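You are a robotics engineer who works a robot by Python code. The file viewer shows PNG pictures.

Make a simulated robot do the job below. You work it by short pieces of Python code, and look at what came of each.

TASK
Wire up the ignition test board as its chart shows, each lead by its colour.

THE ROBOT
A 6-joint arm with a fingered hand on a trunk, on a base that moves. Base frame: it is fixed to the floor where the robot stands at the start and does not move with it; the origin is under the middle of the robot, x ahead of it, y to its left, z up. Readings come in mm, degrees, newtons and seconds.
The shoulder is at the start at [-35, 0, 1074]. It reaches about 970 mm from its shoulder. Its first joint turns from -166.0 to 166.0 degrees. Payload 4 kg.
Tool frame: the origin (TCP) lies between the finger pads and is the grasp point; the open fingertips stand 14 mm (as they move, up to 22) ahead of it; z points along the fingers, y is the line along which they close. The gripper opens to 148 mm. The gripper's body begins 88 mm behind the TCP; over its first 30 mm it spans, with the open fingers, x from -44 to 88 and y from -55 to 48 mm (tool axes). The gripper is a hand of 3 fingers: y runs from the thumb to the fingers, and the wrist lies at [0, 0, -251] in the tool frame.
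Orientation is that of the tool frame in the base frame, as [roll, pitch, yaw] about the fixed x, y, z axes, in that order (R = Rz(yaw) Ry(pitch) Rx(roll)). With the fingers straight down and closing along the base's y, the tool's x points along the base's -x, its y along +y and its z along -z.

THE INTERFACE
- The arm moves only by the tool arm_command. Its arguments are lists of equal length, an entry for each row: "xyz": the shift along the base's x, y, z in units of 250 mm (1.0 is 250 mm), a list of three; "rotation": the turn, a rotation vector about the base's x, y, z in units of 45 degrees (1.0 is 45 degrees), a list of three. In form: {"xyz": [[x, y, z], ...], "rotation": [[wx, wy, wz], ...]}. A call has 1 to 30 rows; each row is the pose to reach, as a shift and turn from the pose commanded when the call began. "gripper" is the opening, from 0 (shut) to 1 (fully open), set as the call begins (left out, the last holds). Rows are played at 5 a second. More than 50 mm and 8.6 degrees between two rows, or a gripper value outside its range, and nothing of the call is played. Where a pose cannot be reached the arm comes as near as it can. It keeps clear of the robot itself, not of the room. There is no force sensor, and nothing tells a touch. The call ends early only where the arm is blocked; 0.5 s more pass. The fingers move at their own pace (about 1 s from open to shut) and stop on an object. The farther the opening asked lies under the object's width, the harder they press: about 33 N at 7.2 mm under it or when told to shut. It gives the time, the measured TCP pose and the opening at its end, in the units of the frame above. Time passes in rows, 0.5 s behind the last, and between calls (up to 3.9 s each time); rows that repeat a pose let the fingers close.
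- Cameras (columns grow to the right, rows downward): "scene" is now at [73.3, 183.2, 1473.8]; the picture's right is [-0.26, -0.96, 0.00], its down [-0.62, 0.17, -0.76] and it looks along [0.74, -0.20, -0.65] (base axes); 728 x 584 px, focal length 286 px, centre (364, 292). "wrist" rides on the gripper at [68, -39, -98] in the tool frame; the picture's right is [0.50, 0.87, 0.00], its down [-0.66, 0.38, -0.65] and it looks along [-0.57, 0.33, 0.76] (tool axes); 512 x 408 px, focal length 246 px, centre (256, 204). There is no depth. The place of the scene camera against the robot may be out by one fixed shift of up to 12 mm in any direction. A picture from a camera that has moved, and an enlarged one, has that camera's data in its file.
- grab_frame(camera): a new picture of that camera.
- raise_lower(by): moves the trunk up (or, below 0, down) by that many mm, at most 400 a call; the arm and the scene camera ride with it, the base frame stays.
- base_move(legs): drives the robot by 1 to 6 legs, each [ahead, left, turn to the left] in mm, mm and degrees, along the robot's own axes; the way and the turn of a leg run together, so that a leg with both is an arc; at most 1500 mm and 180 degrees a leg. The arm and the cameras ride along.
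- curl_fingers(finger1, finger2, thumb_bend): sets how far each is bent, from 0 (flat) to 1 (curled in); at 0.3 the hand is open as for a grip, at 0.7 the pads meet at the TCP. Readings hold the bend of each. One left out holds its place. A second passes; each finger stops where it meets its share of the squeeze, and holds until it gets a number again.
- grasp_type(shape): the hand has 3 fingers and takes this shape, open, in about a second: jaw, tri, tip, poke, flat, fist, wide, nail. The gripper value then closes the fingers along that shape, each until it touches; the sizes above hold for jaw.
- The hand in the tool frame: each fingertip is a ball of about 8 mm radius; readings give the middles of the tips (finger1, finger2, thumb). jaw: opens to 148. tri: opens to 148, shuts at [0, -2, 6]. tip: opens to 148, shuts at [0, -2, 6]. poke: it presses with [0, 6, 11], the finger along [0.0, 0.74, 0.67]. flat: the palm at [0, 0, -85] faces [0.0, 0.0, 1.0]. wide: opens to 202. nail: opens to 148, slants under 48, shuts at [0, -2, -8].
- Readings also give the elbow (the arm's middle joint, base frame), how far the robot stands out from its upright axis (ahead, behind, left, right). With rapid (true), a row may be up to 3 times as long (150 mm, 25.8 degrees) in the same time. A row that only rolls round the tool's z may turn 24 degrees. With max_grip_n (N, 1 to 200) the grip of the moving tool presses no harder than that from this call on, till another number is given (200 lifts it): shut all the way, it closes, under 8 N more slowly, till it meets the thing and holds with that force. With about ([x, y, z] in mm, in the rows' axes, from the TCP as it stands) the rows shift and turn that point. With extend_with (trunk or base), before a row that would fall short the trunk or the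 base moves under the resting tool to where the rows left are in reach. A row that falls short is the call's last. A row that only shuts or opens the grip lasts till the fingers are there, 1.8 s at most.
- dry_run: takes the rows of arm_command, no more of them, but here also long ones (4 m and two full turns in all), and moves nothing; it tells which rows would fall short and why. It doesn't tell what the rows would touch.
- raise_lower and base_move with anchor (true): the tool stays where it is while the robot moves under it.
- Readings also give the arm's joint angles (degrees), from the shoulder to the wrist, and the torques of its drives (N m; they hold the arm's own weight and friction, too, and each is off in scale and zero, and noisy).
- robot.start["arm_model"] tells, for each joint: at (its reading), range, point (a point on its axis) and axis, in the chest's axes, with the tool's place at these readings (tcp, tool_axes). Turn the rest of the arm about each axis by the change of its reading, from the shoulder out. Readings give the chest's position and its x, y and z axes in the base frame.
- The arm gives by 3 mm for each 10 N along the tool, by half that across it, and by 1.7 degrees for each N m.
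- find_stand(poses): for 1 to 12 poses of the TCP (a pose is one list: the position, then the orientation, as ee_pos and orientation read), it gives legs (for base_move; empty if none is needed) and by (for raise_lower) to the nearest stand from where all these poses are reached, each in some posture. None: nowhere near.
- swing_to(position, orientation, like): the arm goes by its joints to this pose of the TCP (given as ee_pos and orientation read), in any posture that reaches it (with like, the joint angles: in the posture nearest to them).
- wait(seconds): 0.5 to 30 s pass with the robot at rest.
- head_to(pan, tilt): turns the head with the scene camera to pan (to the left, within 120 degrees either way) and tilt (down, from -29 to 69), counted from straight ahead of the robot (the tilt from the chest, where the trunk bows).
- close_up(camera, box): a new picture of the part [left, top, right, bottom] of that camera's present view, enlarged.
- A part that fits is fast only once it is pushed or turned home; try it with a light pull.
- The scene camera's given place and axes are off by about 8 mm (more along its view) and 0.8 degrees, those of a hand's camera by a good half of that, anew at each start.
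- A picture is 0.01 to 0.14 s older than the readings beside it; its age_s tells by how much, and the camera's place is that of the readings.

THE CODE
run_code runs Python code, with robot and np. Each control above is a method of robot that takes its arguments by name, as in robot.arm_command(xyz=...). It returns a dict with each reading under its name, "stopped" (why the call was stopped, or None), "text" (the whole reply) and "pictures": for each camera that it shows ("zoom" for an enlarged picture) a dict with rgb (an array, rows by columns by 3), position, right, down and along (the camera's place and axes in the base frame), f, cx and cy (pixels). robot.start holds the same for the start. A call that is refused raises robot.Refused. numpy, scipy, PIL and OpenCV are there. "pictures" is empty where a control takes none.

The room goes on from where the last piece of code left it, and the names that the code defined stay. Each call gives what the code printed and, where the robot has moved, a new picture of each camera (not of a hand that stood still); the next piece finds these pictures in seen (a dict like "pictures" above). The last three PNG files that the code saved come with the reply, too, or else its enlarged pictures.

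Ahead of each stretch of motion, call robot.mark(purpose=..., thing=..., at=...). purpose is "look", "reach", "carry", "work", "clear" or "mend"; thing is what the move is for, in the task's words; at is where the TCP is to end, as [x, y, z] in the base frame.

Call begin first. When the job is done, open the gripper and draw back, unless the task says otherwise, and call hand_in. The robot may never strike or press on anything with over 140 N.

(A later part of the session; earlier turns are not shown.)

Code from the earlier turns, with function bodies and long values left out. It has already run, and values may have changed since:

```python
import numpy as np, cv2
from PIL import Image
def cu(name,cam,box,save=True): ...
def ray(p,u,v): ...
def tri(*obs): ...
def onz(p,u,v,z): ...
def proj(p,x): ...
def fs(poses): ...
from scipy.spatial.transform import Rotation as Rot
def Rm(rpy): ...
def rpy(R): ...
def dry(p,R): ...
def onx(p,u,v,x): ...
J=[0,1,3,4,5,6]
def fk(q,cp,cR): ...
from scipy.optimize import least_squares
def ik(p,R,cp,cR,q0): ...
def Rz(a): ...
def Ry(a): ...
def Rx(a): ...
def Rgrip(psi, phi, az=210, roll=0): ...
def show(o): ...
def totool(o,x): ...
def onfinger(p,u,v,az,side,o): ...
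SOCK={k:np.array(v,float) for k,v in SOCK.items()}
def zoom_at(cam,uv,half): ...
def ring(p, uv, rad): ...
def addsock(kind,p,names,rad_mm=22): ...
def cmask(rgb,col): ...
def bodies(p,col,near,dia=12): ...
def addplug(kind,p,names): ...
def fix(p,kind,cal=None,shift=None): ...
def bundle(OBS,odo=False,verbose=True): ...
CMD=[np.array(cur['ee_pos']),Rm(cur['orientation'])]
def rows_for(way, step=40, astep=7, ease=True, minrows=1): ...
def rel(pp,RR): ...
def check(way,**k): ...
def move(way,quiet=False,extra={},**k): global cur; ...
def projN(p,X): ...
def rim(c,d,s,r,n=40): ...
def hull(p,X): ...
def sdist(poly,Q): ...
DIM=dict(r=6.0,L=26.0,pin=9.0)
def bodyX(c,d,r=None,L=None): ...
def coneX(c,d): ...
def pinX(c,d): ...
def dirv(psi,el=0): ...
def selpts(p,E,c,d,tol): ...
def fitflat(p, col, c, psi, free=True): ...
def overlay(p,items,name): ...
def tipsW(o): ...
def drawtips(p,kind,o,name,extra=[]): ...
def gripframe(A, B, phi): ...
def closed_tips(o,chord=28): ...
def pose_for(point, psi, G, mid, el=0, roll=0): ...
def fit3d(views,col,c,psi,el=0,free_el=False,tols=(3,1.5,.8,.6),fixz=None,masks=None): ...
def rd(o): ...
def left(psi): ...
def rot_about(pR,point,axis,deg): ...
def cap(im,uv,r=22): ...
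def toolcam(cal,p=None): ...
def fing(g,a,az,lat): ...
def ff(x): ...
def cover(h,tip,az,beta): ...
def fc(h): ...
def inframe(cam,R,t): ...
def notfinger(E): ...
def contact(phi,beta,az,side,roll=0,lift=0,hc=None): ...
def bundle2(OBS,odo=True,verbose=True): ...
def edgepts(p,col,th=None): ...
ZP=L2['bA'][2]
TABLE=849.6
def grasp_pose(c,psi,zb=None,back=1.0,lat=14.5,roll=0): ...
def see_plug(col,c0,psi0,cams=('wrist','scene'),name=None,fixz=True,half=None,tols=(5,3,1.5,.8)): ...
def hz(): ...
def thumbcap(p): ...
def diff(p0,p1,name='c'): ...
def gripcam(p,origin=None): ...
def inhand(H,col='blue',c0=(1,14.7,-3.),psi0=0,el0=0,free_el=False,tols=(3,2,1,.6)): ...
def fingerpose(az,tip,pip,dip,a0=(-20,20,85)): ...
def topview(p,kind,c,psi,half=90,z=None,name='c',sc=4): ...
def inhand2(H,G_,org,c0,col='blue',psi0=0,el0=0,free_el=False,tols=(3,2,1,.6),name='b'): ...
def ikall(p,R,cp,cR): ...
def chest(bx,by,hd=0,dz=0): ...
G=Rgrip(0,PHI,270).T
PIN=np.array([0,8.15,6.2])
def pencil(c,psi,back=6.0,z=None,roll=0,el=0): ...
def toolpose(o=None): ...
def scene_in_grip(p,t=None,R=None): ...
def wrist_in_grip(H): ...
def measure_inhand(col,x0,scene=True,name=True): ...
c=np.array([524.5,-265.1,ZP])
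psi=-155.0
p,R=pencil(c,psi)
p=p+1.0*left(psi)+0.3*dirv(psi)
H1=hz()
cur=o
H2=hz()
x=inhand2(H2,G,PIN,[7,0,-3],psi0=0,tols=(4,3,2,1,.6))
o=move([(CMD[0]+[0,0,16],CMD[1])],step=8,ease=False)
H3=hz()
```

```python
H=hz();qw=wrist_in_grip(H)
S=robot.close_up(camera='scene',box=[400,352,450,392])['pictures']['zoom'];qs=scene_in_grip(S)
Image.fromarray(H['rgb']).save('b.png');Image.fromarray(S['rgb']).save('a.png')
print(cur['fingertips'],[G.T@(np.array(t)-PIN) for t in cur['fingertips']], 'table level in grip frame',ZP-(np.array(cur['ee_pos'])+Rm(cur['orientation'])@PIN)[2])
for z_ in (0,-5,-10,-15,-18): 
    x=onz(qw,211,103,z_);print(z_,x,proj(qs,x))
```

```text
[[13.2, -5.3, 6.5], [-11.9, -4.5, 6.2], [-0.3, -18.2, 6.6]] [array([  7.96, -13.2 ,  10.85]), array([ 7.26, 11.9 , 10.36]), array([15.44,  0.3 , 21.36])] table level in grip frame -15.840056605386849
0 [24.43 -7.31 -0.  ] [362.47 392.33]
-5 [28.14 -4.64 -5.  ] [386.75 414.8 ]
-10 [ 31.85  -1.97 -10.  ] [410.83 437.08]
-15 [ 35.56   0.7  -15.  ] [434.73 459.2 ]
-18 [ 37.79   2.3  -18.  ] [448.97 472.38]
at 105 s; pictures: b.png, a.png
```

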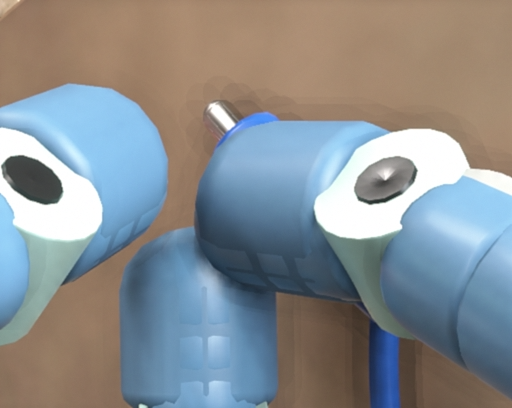

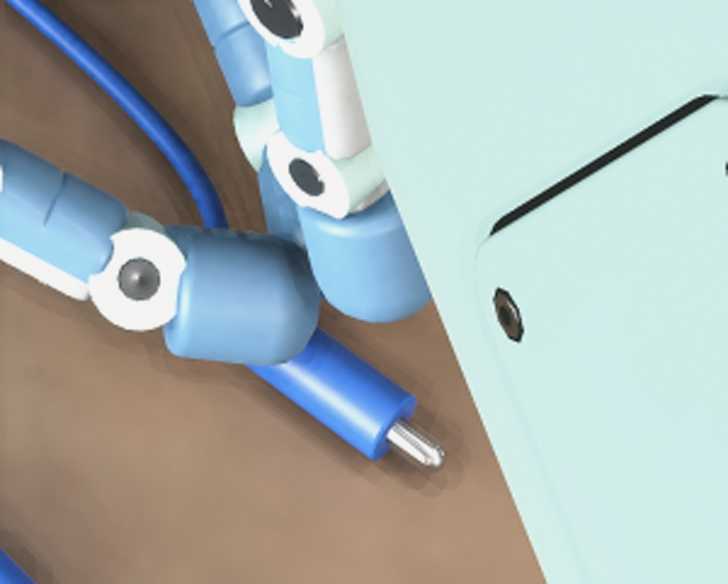

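```python
o=robot.curl_fingers(finger1=0.635,finger2=0.635);rd(o);cur=o
rr=see_plug('blue',np.array([517,-270,ZP]),-150,tols=(8,5,3,1.5,.8))
```

```text
105.5 [0.63, 0.63, 0.64] [[18.8, 10.5, 5.6], [-17.9, 10.4, 5.9], [-0.3, -18.2, 6.6]]
wrist [ 517.3  -267.57  855.72 -150.2    -0.  ] 0.11 [170]
scene [ 516.82 -269.44  855.73 -150.37   -0.  ] 0.25 [130]
at 106 s; pictures: scene, wrist, b.png, a.png
```

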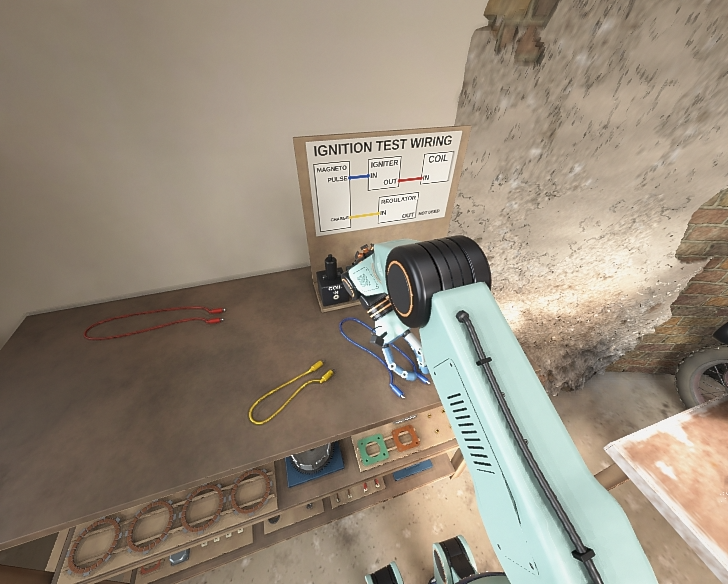

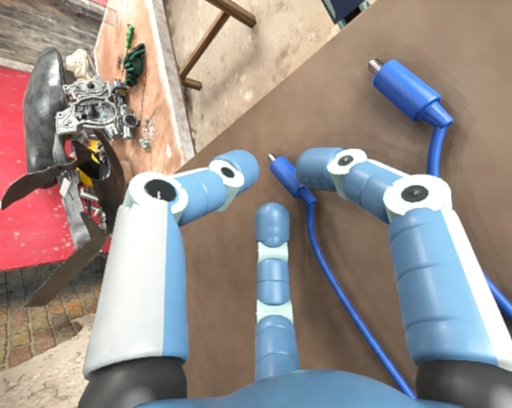

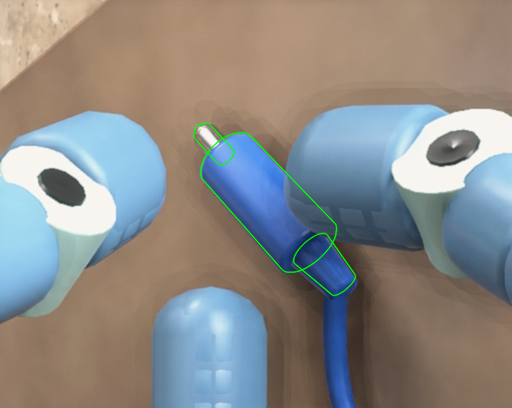

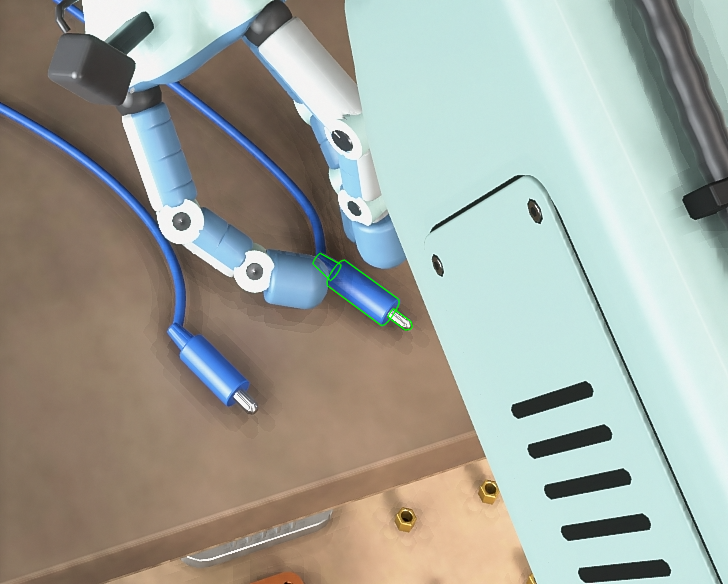

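```python
c=np.array([516.9,-269.2,ZP]);psi=-150.3
p,R=pencil(c,psi,back=6.3);p=p+0.9*left(psi)+0.3*dirv(psi)
robot.mark(purpose='mend',thing='blue lead, first plug',at=list(map(float,p)))
o=move([(p+[0,0,10],R),(p+[0,0,0.5],R)],step=7,extra=dict(max_grip_n=14));print(o['joint torques'],tipsW(o))
H1=hz();x=inhand2(H1,G,PIN,[6,0,-5])
assert abs(x[1])<2 and abs(x[0]-6.5)<2.5
o=robot.curl_fingers(finger1=0.678,finger2=0.678);rd(o)
o=robot.wait(seconds=0.5);rd(o);cur=o;print(o['ee_pos'],CMD[0],o['joint torques'],tipsW(o))
H2=hz();x=inhand2(H2,G,PIN,[7,0,-4],psi0=0,tols=(4,3,2,1,.6))
```

```text
t 106.8 pos [523.7, -267.6, 868.6] err [ 0.79 -0.79  0.27] aerr [-0.1   0.17  0.  ] 
 q [-3.2, 48.7, 0.0, 78.4, -22.0, 95.2, -17.6] tips [[18.2, 9.0, 5.6], [-18.0, 9.0, 4.8], [-0.3, -18.2, 6.6]] [0.64, 0.64, 0.64] base [130.3, -196.4, -0.2] chest [69.8, -198.9, 1079.1]
[-0.3, -26.69, 0.53, -3.98, -0.05, -0.02, 0.03] [[ 515.15 -251.52  858.01]
 [ 533.66 -282.64  858.47]
 [ 510.12 -275.69  879.78]]
plug in hand (array([ 6.05,  0.05, -4.46, -1.13,  0.  ]), np.float64(0.08337393546208437), [333])
107.7 [0.65, 0.65, 0.64] [[13.7, 8.5, 7.7], [-13.3, 8.8, 7.3], [-0.3, -18.2, 6.6]]
108.2 [0.65, 0.65, 0.64] [[13.7, 8.5, 7.7], [-13.3, 8.8, 7.3], [-0.3, -18.2, 6.6]]
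[523.1, -268.5, 869.6] [ 522.91 -266.81  868.33] [-0.17, -25.28, 0.08, -3.87, 0.13, -0.17, 0.0] [[ 515.04 -257.35  858.2 ]
 [ 528.86 -280.55  858.23]
 [ 509.51 -276.58  880.78]]
plug in hand (array([ 6.27, -0.64, -5.04, -2.94,  0.  ]), np.float64(0.11185595370206092), [246])
at 108 s; pictures: scene, wrist, b.png
```

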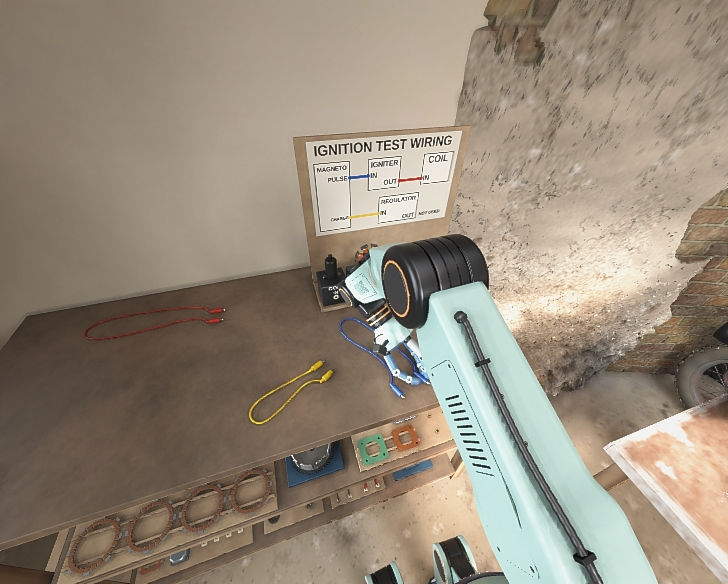

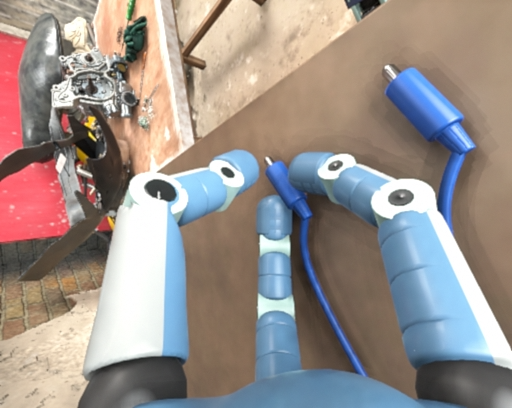

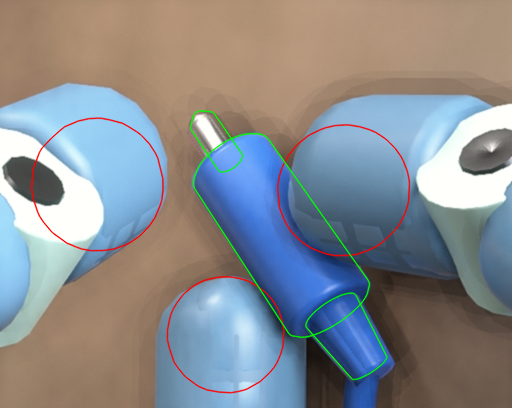

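```python
o=move([(CMD[0]+[0,0,2.0],CMD[1])]);print(o['joint torques'],tipsW(o))
o=robot.curl_fingers(finger1=0.678,finger2=0.678);rd(o);cur=o;print(o['ee_pos'],CMD[0],o['joint torques'],tipsW(o))
H3=hz();diff(H2,H3);x=inhand2(H3,G,PIN,[7,0,-5],psi0=-2,tols=(4,3,2,1,.6))
```

```text
t 108.9 pos [523.0, -267.8, 869.8] err [ 0.09 -0.99 -0.53] aerr [-0.1   0.17  0.  ] 
 q [-3.2, 48.6, 0.0, 78.4, -22.0, 95.3, -17.6] tips [[14.6, 10.0, 7.1], [-13.1, 10.1, 6.8], [-0.3, -18.2, 6.6]] [0.65, 0.65, 0.64] base [130.3, -196.5, -0.2] chest [69.7, -199.0, 1079.1]
[-0.55, -26.5, 0.26, -4.15, 0.01, -0.03, 0.02] [[ 515.66 -255.18  857.54]
 [ 529.65 -279.09  857.63]
 [ 509.42 -275.89  880.98]]
109.8 [0.68, 0.67, 0.64] [[11.3, 5.0, 5.4], [-13.5, 5.2, 4.7], [-0.3, -18.2, 6.6]]
[521.7, -267.9, 869.1] [ 522.91 -266.81  870.33] [-0.35, -28.77, 0.34, -4.6, -0.24, 0.61, -0.06] [[ 514.73 -258.87  861.91]
 [ 527.61 -280.07  862.15]
 [ 508.12 -275.99  880.28]]
plug in hand (array([ 7.44,  1.43, -1.14,  1.09,  0.  ]), np.float64(0.15357915989278573), [164])
at 110 s; pictures: scene, wrist, c.png, b.png
```

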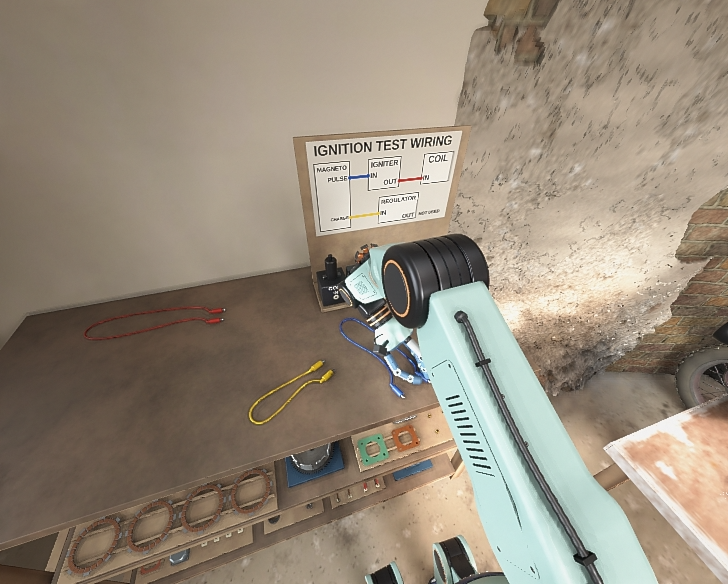

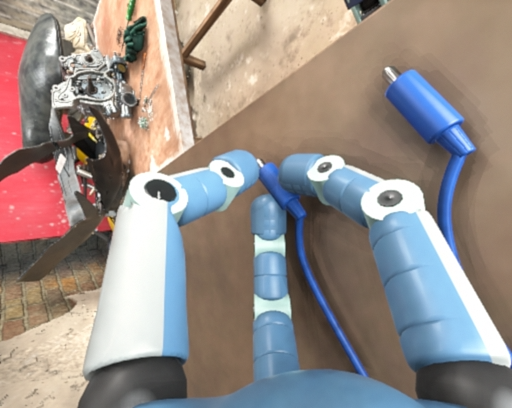

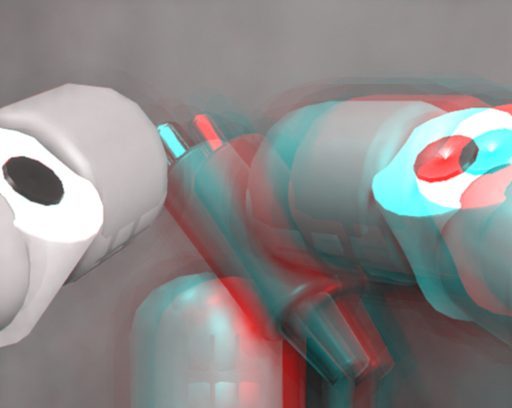

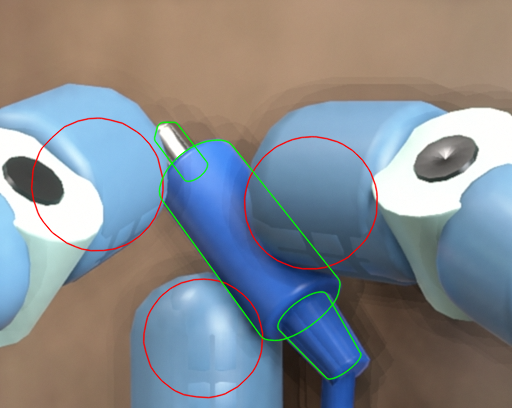

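```python
robot.mark(purpose='carry',thing='blue lead, first plug',at=[780,-466,905])
o=move([(CMD[0]+[0,0,10],CMD[1]),(CMD[0]+[8,-8,34],CMD[1])],step=10)
H4=hz();diff(H3,H4)
xh=measure_inhand('blue',[7.4,1.4,-1.1,1,0])
```

```text
t 111.1 pos [529.8, -275.9, 903.9] err [-1.11 -1.09 -0.43] aerr [-0.14  0.04  0.1 ] 
 q [-2.5, 46.1, 0.0, 77.0, -22.7, 98.6, -19.7] tips [[11.3, 5.0, 5.4], [-12.8, 5.0, 6.2], [-0.3, -18.2, 6.6]] [0.68, 0.67, 0.64] base [130.3, -196.4, -0.2] chest [69.9, -199.0, 1079.1]
wrist only [ 8.63  2.69 -3.41 -1.47  5.32] 0.14 [181]
scene only [ 5.48  2.72 -3.41 -0.59  5.32] 0.15 [98]
at 111 s; pictures: scene, wrist, c.png, a.png, b.png
```

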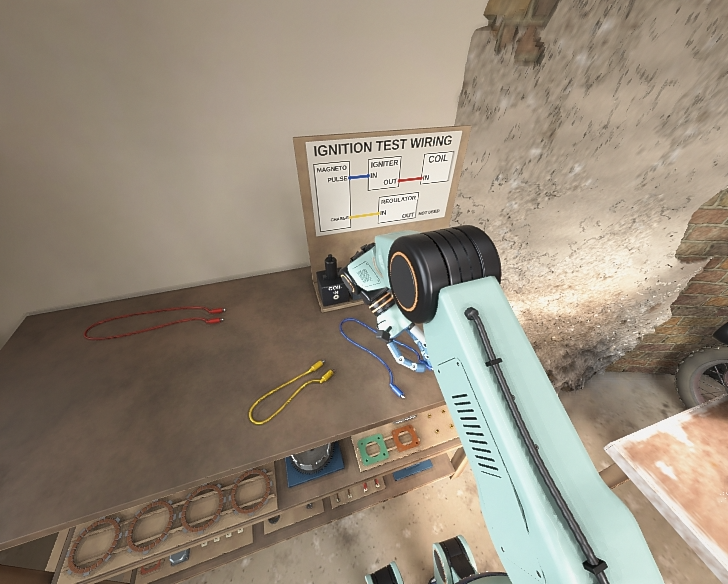

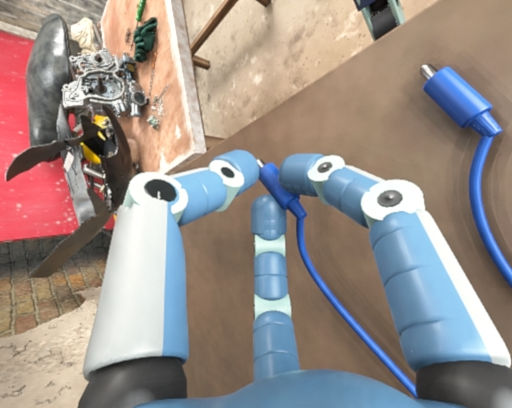

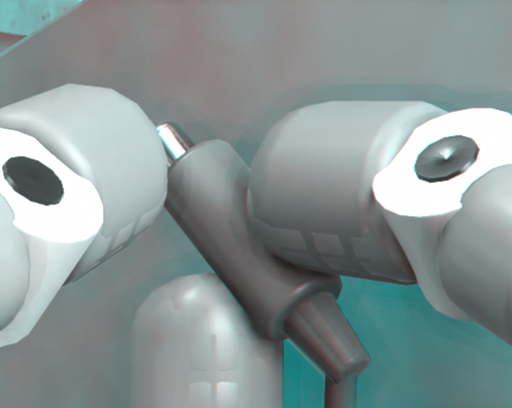

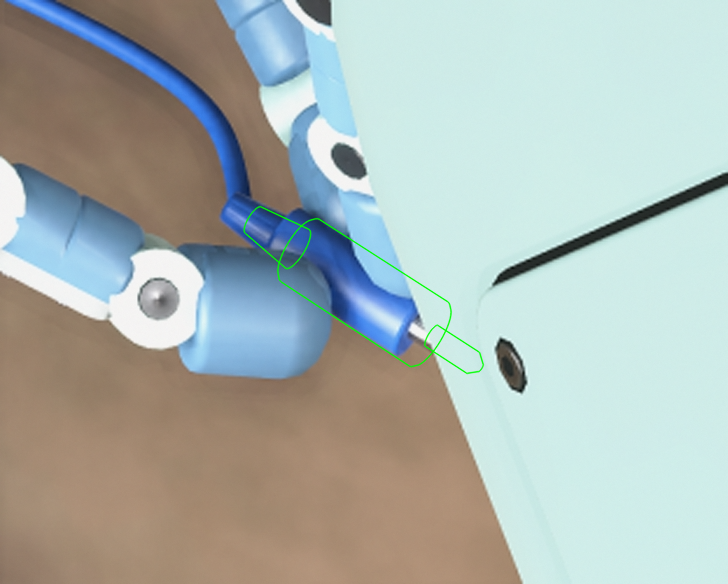

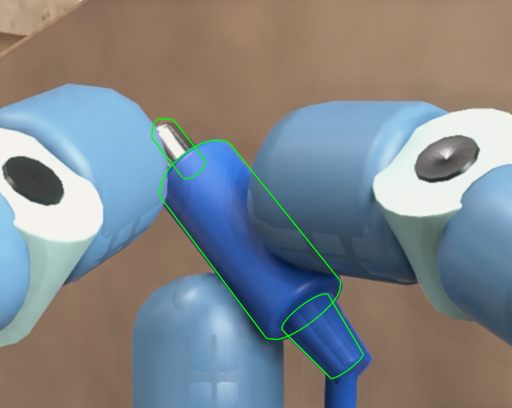

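```python
DIM.update(r=6.0,L=26.0,pin=9.2);ZP=TABLE+6.1
xh=measure_inhand('blue',[7,1.3,-1,0,2])
def plugpose(tipW,psi,x,el=0,roll=0):
    # tool pose that puts the held plug's pin tip at tipW with heading psi
    d=dirv(x[3],x[4]);l=np.cross([0,0,1.],d);l/=np.linalg.norm(l);F=np.array([d,l,np.cross(d,l)]).T
    tip=PIN+G@(np.array(x[:3])+d*(DIM['L']/2+DIM['pin']))
    return pose_for(tipW,psi,G@F,tip,el=el,roll=roll)
x0=np.array([7,1.3,-.8,0,0])
S_=SOCK['iin']
w=[plugpose([520,-305,905],-180,x0),plugpose([545,-330,908],130,x0),plugpose([610,-385,908],80,x0),plugpose([700,-440,905],35,x0),plugpose(S_+[-32,0,3],0,x0)]
check(w)
for p_,R_ in w: print(p_+R_@[0,0,-251])
```

```text
wrist only [ 6.63  0.66  0.03 -0.44  3.7 ] 0.12 [140]
scene only [ 6.51  0.4   0.03 -0.58  3.7 ] 0.09 [96]
31 rows would fall short: row 25 (row 25: joint 5 at its end (1 is at the shoulder); short by 14.0 mm and 304.0 degrees; another posture of the arm reaches the last pose; with extend_with the robot looks for a place from which the rows are in reach)
fingertips at the last pose, as now bent (base frame): [[761.0, -479.0, 897.0], [761.0, -455.0, 897.0], [775.0, -468.0, 916.0]]
q min [ -1.  37.  54. -21.  32. -19.   0.] max [ 44.  56.  99. 120. 115.  48.   3.] end [ 31.  38.  98. 120.  32.  42.   0.] maxstep 9.079894575295228
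[ 755.21 -303.7  1060.  ]
[ 697.19 -509.35 1063.  ]
[ 570.44 -616.86 1063.  ]
[ 508.07 -575.98 1060.  ]
[ 554.24 -467.08 1048.31]
at 111 s; pictures: scene, wrist, a.png, b.png
```

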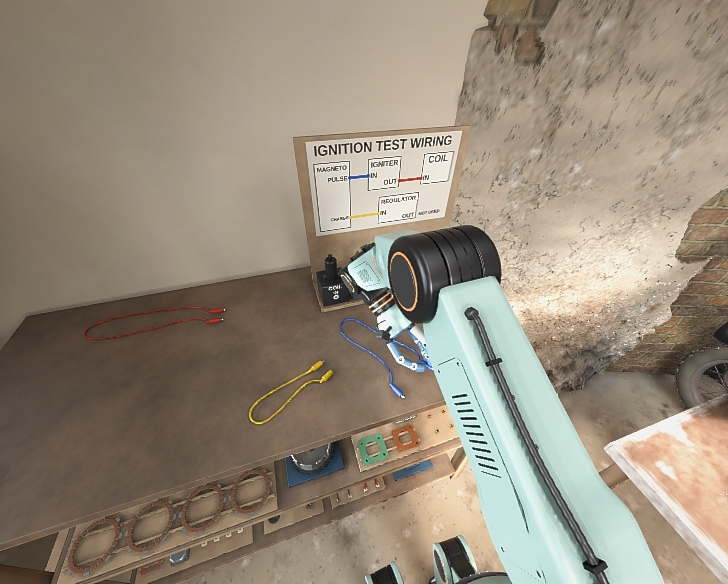

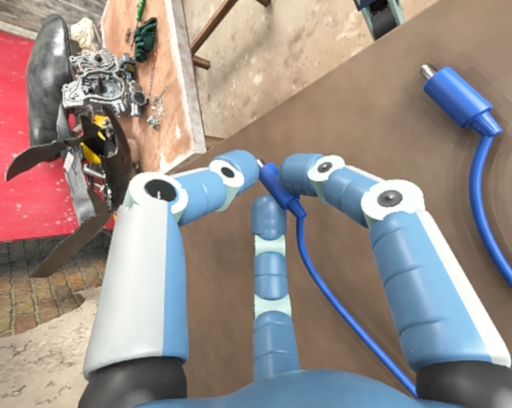

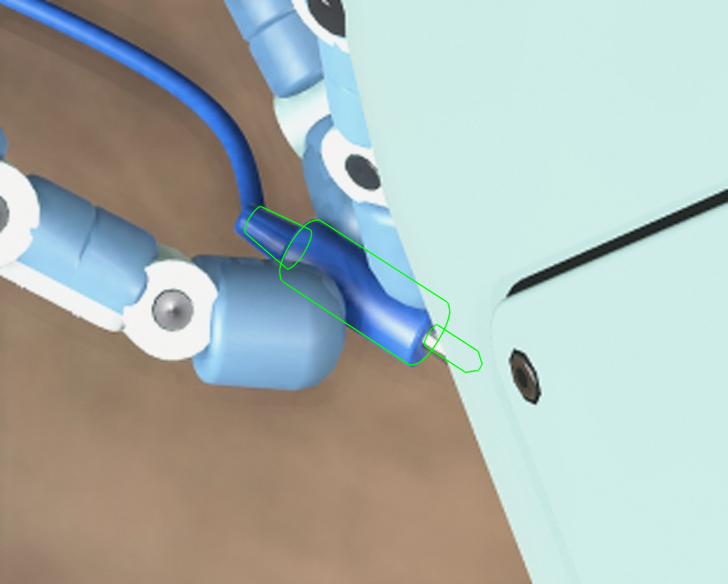

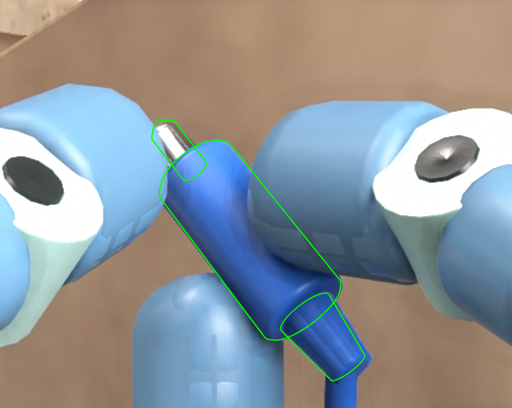

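```python
x0=np.array([6.6,0.6,0,-0.5,2.0])
w=[plugpose([520,-305,905],-180,x0,el=-8),plugpose([550,-340,908],130,x0,el=-14),plugpose([620,-395,908],80,x0,el=-12),plugpose([705,-445,903],35,x0,el=-5),plugpose(S_+[-30,0,2],0,x0)]
def check(way,dry=True,**k):
    pp,RR=rows_for(way,**k)
    if dry:
        ang=np.degrees((RR*Rot.from_matrix(CMD[1]).inv()).magnitude());n=len(pp) if ang.max()<165 else int(np.argmax(ang>165))
        idx=np.unique(np.linspace(0,n-1,min(30,n)).round().astype(int))
        x,r=rel(pp[idx],RR[idx]);print(len(pp),'rows; first',n,':',robot.dry_run(xyz=x,rotation=r)['text'].split('\n')[0])
    q=np.array(cur['joint angles']);cp=np.array(cur['chest position']);cR=np.array(cur['chest axes']).T;qs=[]
    for p,R in zip(pp,RR.as_matrix()):
        q,e=ik(p,R,cp,cR,q);qs.append(np.r_[q[J],e])
    qs=np.array(qs);print('q min',qs.min(0).round(0),'max',qs.max(0).round(0),'end',qs[-1].round(0),'maxstep',np.abs(np.diff(qs,axis=0)).max() if len(qs)>1 else 0)
    return qs
qs=check(w)
assert qs[:,-1].max()<1 and qs[:,4].max()<112
robot.mark(purpose='carry',thing='blue lead, first plug, to IGNITER IN',at=list(map(float,w[-1][0])))
o=move(w)
H5=hz();diff(H4,H5)
xh=measure_inhand('blue',xh)
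```

```text
32 rows; first 24 : every row is in reach
q min [ -1.  37.  67. -21.  30. -19.   0.] max [ 42.  46.  97. 114. 101.  57.   0.] end [ 30.  38.  97. 114.  30.  47.   0.] maxstep 9.617765066247813
t 118.5 pos [762.3, -466.1, 901.7] err [-0.31  0.34 -1.08] aerr [ 0.08 -0.1   0.  ] 
 q [30.4, 37.9, 0.0, 96.7, 114.7, 30.1, 46.7] tips [[11.3, 5.0, 5.4], [-14.3, 4.6, 4.5], [-0.3, -18.2, 6.6]] [0.68, 0.67, 0.64] base [130.3, -196.4, -0.2] chest [70.0, -199.0, 1079.1]
wrist only [  1.34  -5.11   8.29  11.71 -11.1 ] 0.13 [193]
scene only [  7.8   -0.43   8.29  20.75 -11.1 ] 0.31 [61]
at 119 s; pictures: scene, wrist, c.png, a.png, b.png
```

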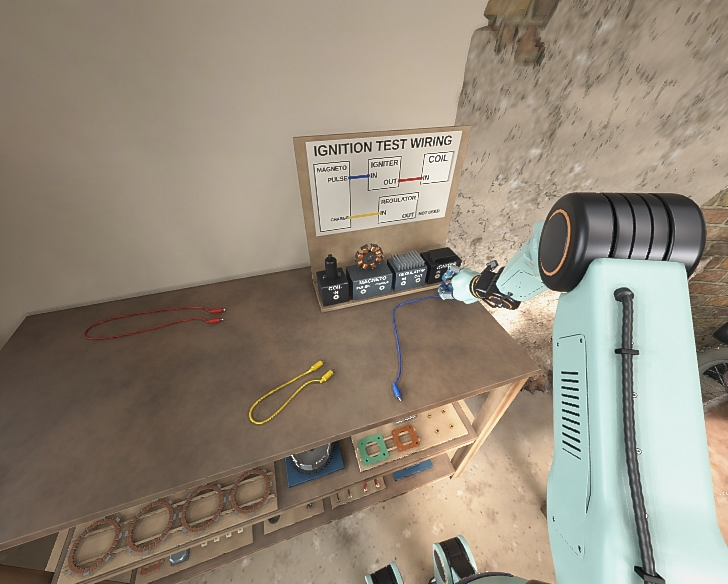

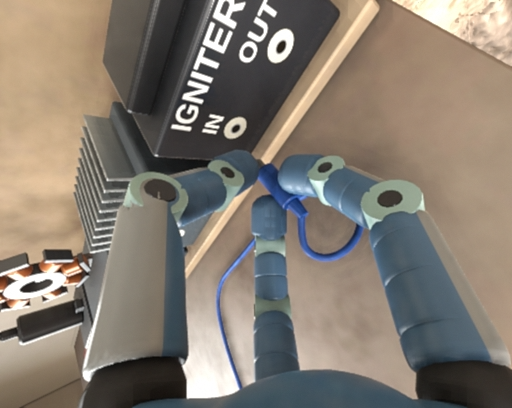

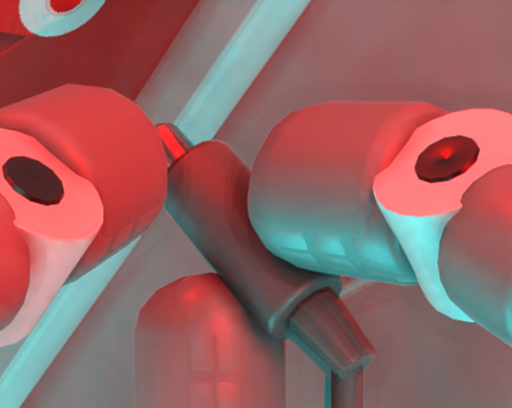

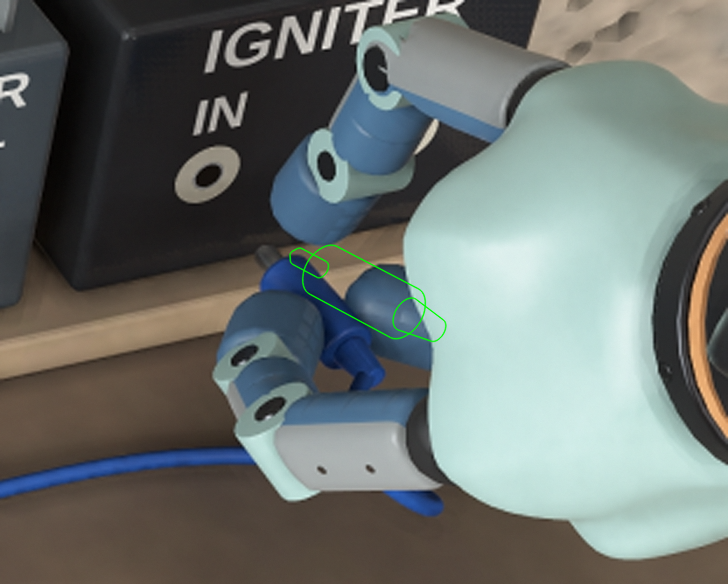

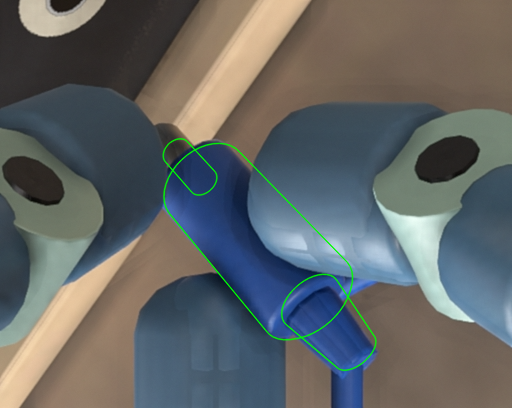

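```python
def gamma(p,g=.6):
    return (255*(p['rgb']/255.)**g).astype(np.uint8)
Sz=robot.close_up(camera='scene',box=[432,266,462,290])['pictures']['zoom']
Wz=robot.close_up(camera='wrist',box=[205,110,335,226])['pictures']['zoom']
Wf=robot.close_up(camera='wrist',box=[200,20,340,150])['pictures']['zoom']
qs,qw=fix(Sz,'scene'),fix(Wz,'wrist')
def rings(p,kind,names):
    q=fix(p,kind);out={}
    for n in names:
        uv=proj(q,SOCK[n]);sc=q['f']/((SOCK[n]-q['position'])@q['along'])
        if not(0<uv[0]<p['rgb'].shape[1] and 0<uv[1]<p['rgb'].shape[0]): continue
        c_=ring(p,uv,14*sc);print(kind,n,uv,c_);out[n]=c_
    return out
rs=rings(Sz,'scene',['iin']);rw=rings(Wz,'wrist',['iin']);rf=rings(Wf,'wrist',['iin','iout'])
print('socket',tri((qs,*rs['iin']),(qw,*rw['iin'])))
Image.fromarray(gamma(Sz)).save('a.png');Image.fromarray(gamma(Wz)).resize((1024,816),Image.BICUBIC).save('b.png')
```

```text
scene iin [210.89 262.67] [210.65 263.67]
wrist iin [133.39  59.05] [133.88  63.2 ]
wrist iin [146.6  335.22] [147.04 338.84]
wrist iout [288.22  78.98] [289.33  81.26]
socket (array([ 820.81, -465.38,  890.48]), [0.1, 0.1])
at 119 s; pictures: a.png, b.png
```

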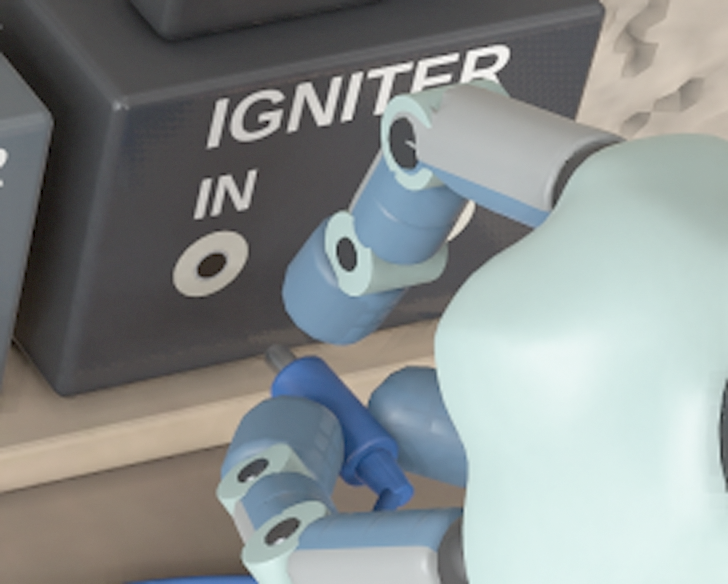

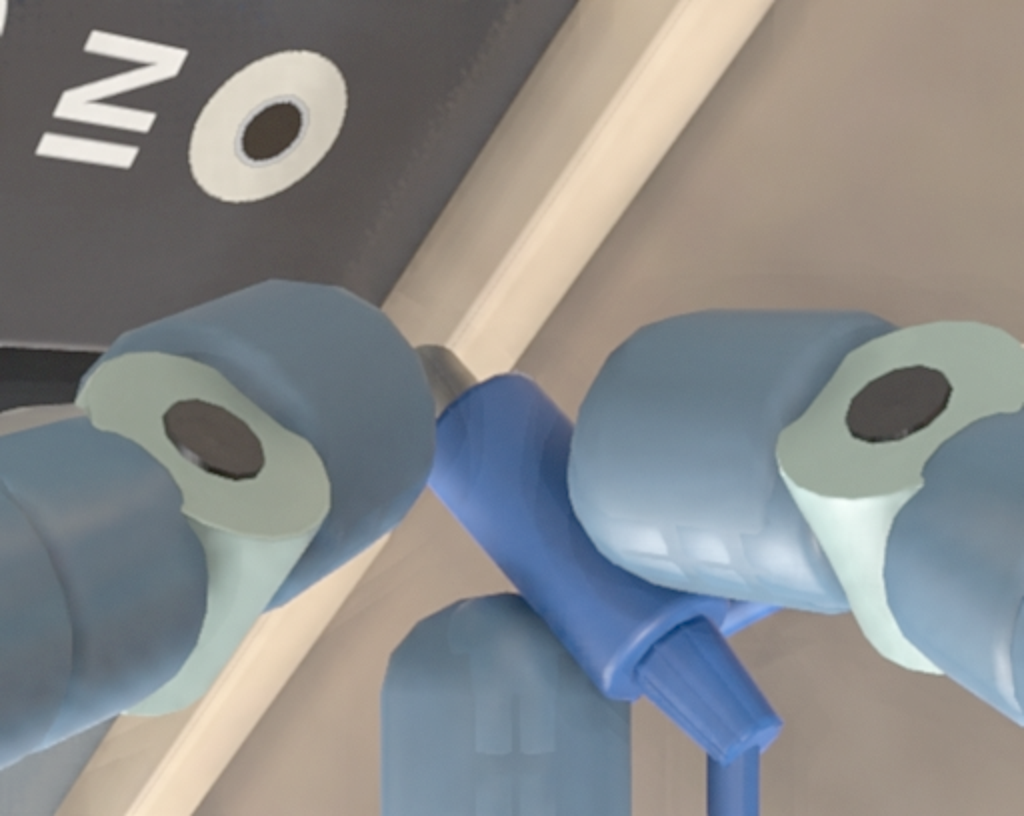

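```python
print(DIM,CMD,cur.keys())
Image.fromarray(Sz['rgb']).save('a.png');Image.fromarray(gamma(Wz)).save('b.png');print(Sz['rgb'].shape,Wz['rgb'].shape)
full=robot.grab_frame(camera='scene')['pictures']['scene'];Image.fromarray(full['rgb']).save('c.png')
```

```text
{'r': 6.0, 'L': 26.0, 'pin': 9.2} [array([ 762.61, -466.44,  902.78]), array([[ 0.01, -0.6 ,  0.8 ],
       [-1.  , -0.01,  0.01],
       [-0.  , -0.8 , -0.6 ]])] dict_keys(['stopped', 'text', 'time', 'ee_pos', 'orientation', 'finger_gap', 'shape', 'bend', 'fingertips', 'joint angles', 'joint torques', 'elbow', "joints allow a turn about the tool's z of", 'trunk travel left (down, up)', 'robot x, y, heading', 'stands out', 'chest position', 'chest axes', 'head pan, tilt', 'pictures'])
(584, 728, 3) (408, 512, 3)
at 119 s; pictures: a.png, b.png, c.png
```

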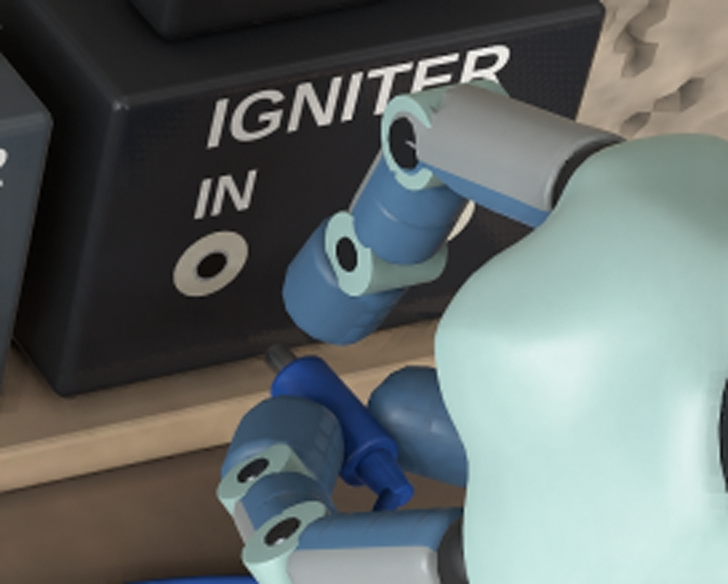

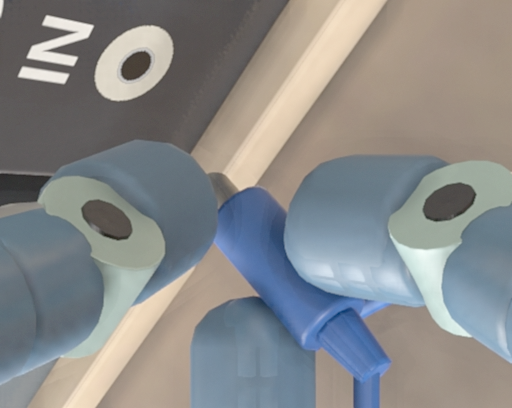

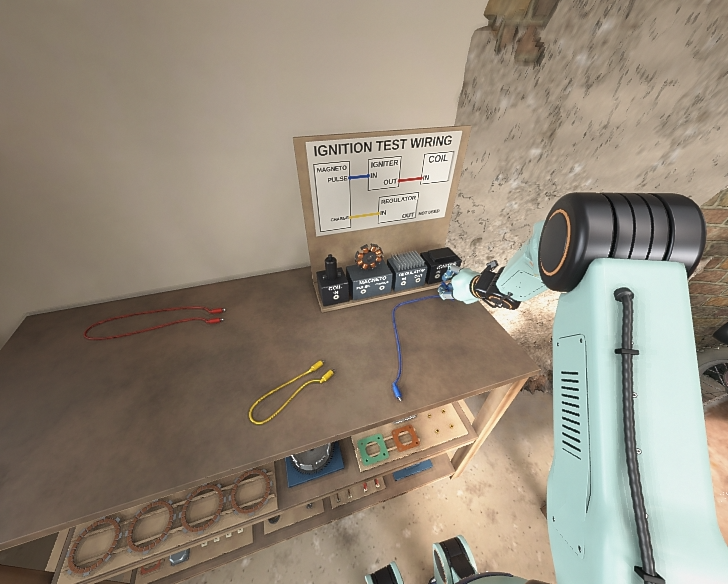

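```python
S,e=tri((qs,210.7,263.7),(qw,133.9,63.2));print('sock',S,e)
T,e=tri((qs,270,348),(qw,212,176));print('tip',T,e)
C,e=tri((qs,398,492),(qw,372,368));print('cone',C,e,np.linalg.norm(T-C),(T-C)/np.linalg.norm(T-C))
t,R=toolpose();cw=t+R@(PIN+G@np.array(x0[:3]));dw=R@G@dirv(x0[3],x0[4]);print('pred tip',cw+22.2*dw,dw)
qa=dict(qs);qa['rgb']=gamma(qs);qb=dict(qw);qb['rgb']=gamma(qw)
overlay(qa,[(cw,dw)],'a');overlay(qb,[(cw,dw)],'b')
im=Image.open('b.png');im.resize((1024,816),Image.LANCZOS).save('b.png')
print(tipsW(cur))
```

```text
sock [ 820.81 -465.38  890.49] [0.1, 0.1]
tip [ 792.71 -463.76  890.19] [0.8, 0.8]
cone [ 747.73 -466.3   890.19] [0.4, 0.4] 45.05951860797766 [1.   0.06 0.  ]
pred tip [ 791.16 -465.42  891.28] [1. 0. 0.]
[[ 763.71 -477.38  894.44]
 [ 763.01 -451.78  895.34]
 [ 778.5  -465.68  912.29]]
at 119 s; pictures: a.png, b.png
```

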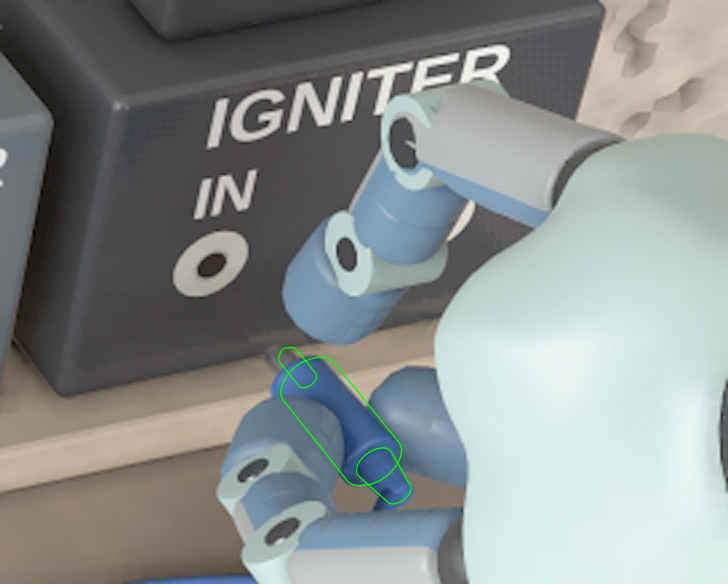

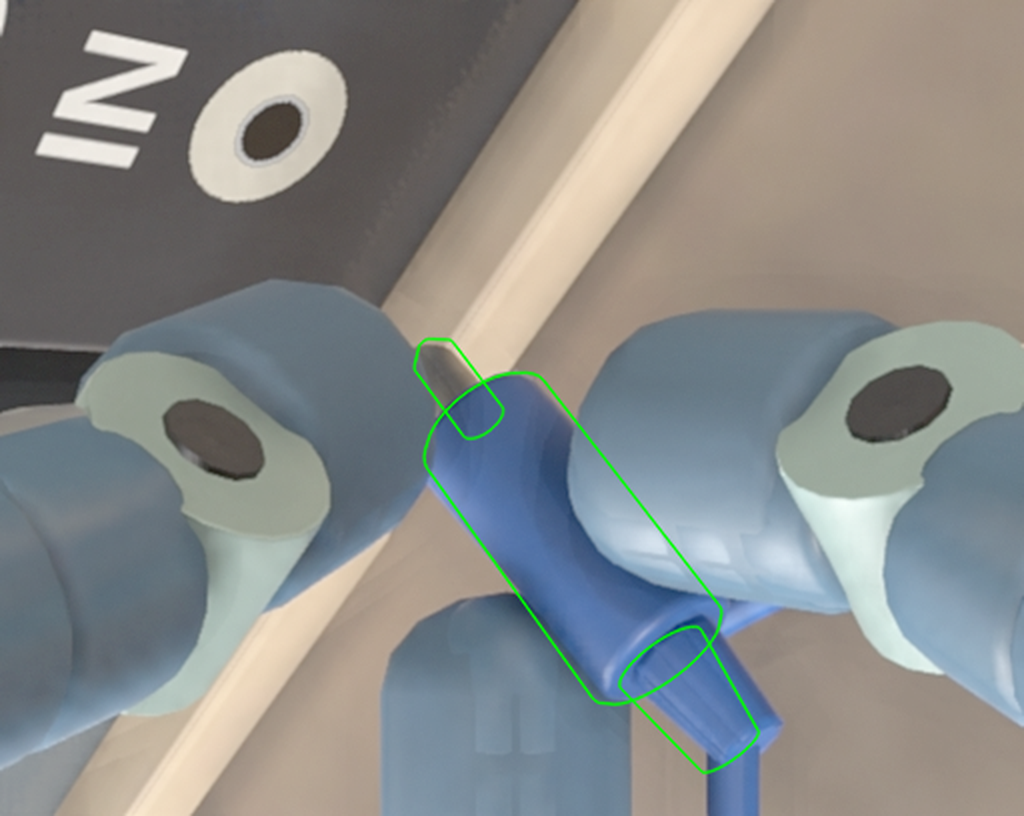

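```python
def score(p,col):
    f=cv2.GaussianBlur(p['rgb'].astype(float),(0,0),1.0);r,g,b=f[...,0],f[...,1],f[...,2]
    if col=='blue': return (b-g)/(b+g+10)
    if col=='yellow': return (np.minimum(r,g*1.15)-b)/(r+20)
    return (r-g)/(r+g+20)
a=score(Sz,'blue');b=score(Wz,'blue')
Image.fromarray(np.clip(a*500+50,0,255).astype(np.uint8)).save('a.png')
Image.fromarray(np.clip(b*500+50,0,255).astype(np.uint8)).resize((1024,816)).save('b.png')
```

```text
at 119 s; pictures: a.png, b.png
```

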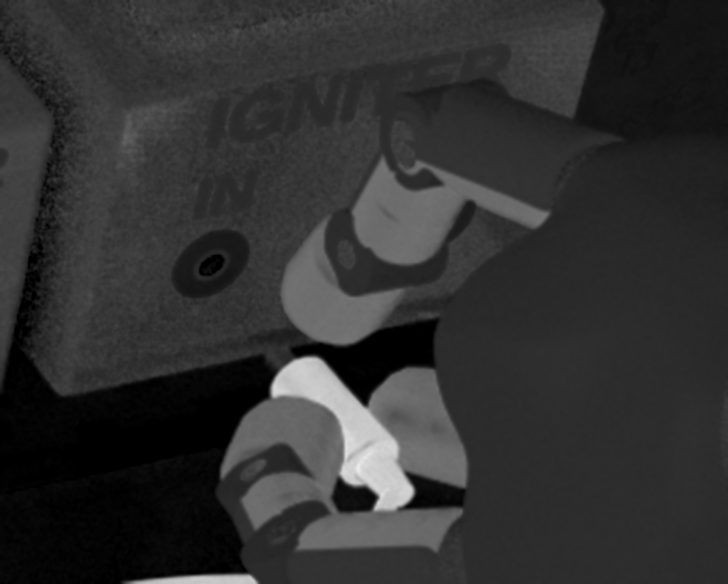

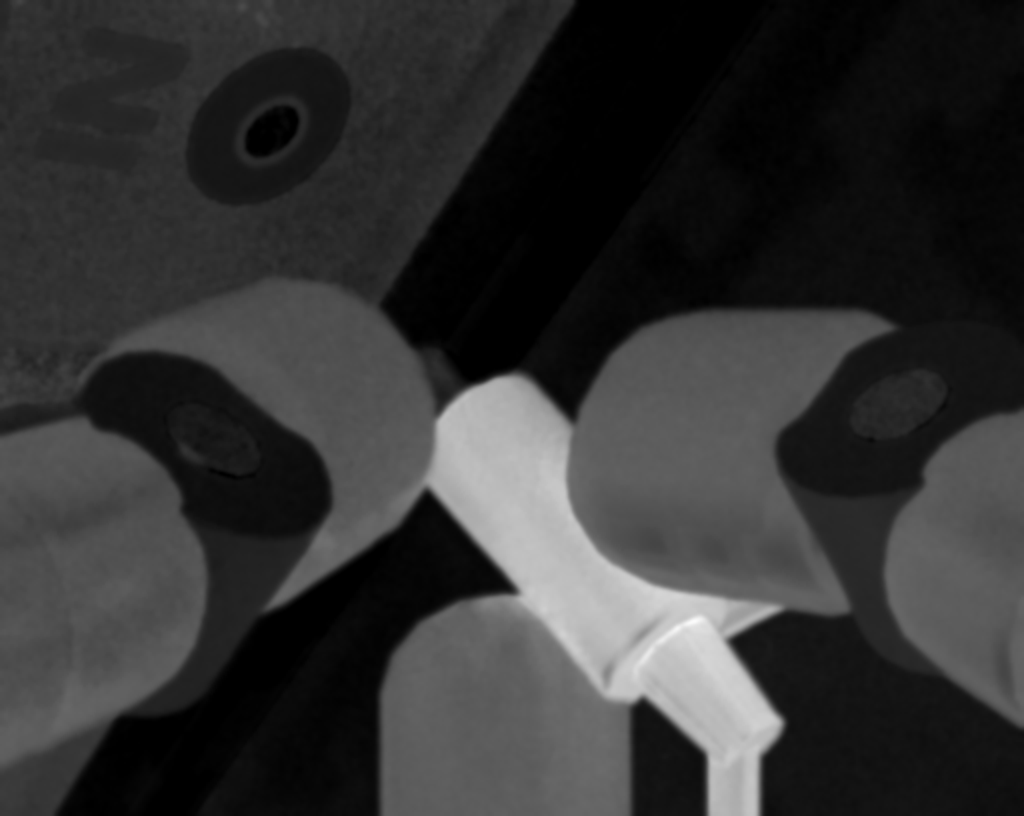

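```python
edgepts_old=edgepts
def edgepts(p,col,th=None):
    s=score(p,col);k=3
    if th is None:
        if col=='blue':
            v=s[s>.2];top=np.median(v) if len(v)>50 else .3
            th=top*.68
        elif col=='yellow': th=.52
        else: th=.33
    big=(cv2.resize(s,None,fx=k,fy=k,interpolation=cv2.INTER_LINEAR)>th).astype(np.uint8)
    cs,_=cv2.findContours(big,cv2.RETR_LIST,cv2.CHAIN_APPROX_NONE)
    cs=[c[:,0,:] for c in cs if len(c)>150]
    return (np.vstack(cs)[::3]+.5)/k
def fitB(views,col,c,psi,el=0,tols=(2,1.2,.8,.5),wel=.01,ths=None,prior=.005):
    Es=[]
    for i,p in enumerate(views):
        E=edgepts(p,col,None if ths is None else ths[i]);Es.append(E[np.linalg.norm(E-proj(p,c),axis=1)<32*p['f']/((c-p['position'])@p['along'])])
    x=np.r_[c,psi,el].astype(float);xi=x.copy()
    def dist(p,E,x):
        d=dirv(x[3],x[4]);sc=p['f']/((x[:3]-p['position'])@p['along'])
        return np.minimum(sdist(hull(p,bodyX(x[:3],d)),E),sdist(hull(p,coneX(x[:3],d)),E))/sc
    for tol in tols:
        Q=[E[np.abs(dist(p,E,x))<tol] for p,E in zip(views,Es)]
        f=lambda x:np.r_[np.concatenate([dist(p,E,x) for p,E in zip(views,Q) if len(E)]),(x[4]-xi[4])*wel,(x[:4]-xi[:4])*prior]
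        s=least_squares(f,x,loss='cauchy',f_scale=.2,x_scale=[1,1,1,2,2]);x=s.x
    return x,round(float(np.sqrt(np.mean(s.fun**2))),2),[len(q) for q in Q]
d=(T-C)/np.linalg.norm(T-C)
r=fitB([qs,qw],'blue',T-22.2*d,3,0);print(r)
xw=r[0];print('tip',xw[:3]+22.2*dirv(xw[3],xw[4]))
qa=dict(qs);qa['rgb']=gamma(qs);qb=dict(qw);qb['rgb']=gamma(qw)
overlay(qa,[(xw[:3],dirv(xw[3],xw[4]))],'a');overlay(qb,[(xw[:3],dirv(xw[3],xw[4]))],'b')
im=Image.open('b.png');im.resize((1024,816),Image.LANCZOS).save('b.png')
```

```text
(array([ 769.6 , -464.71,  890.58,    4.97,    1.42]), 0.23, [268, 251])
tip [ 791.71 -462.79  891.13]
at 119 s; pictures: a.png, b.png
```

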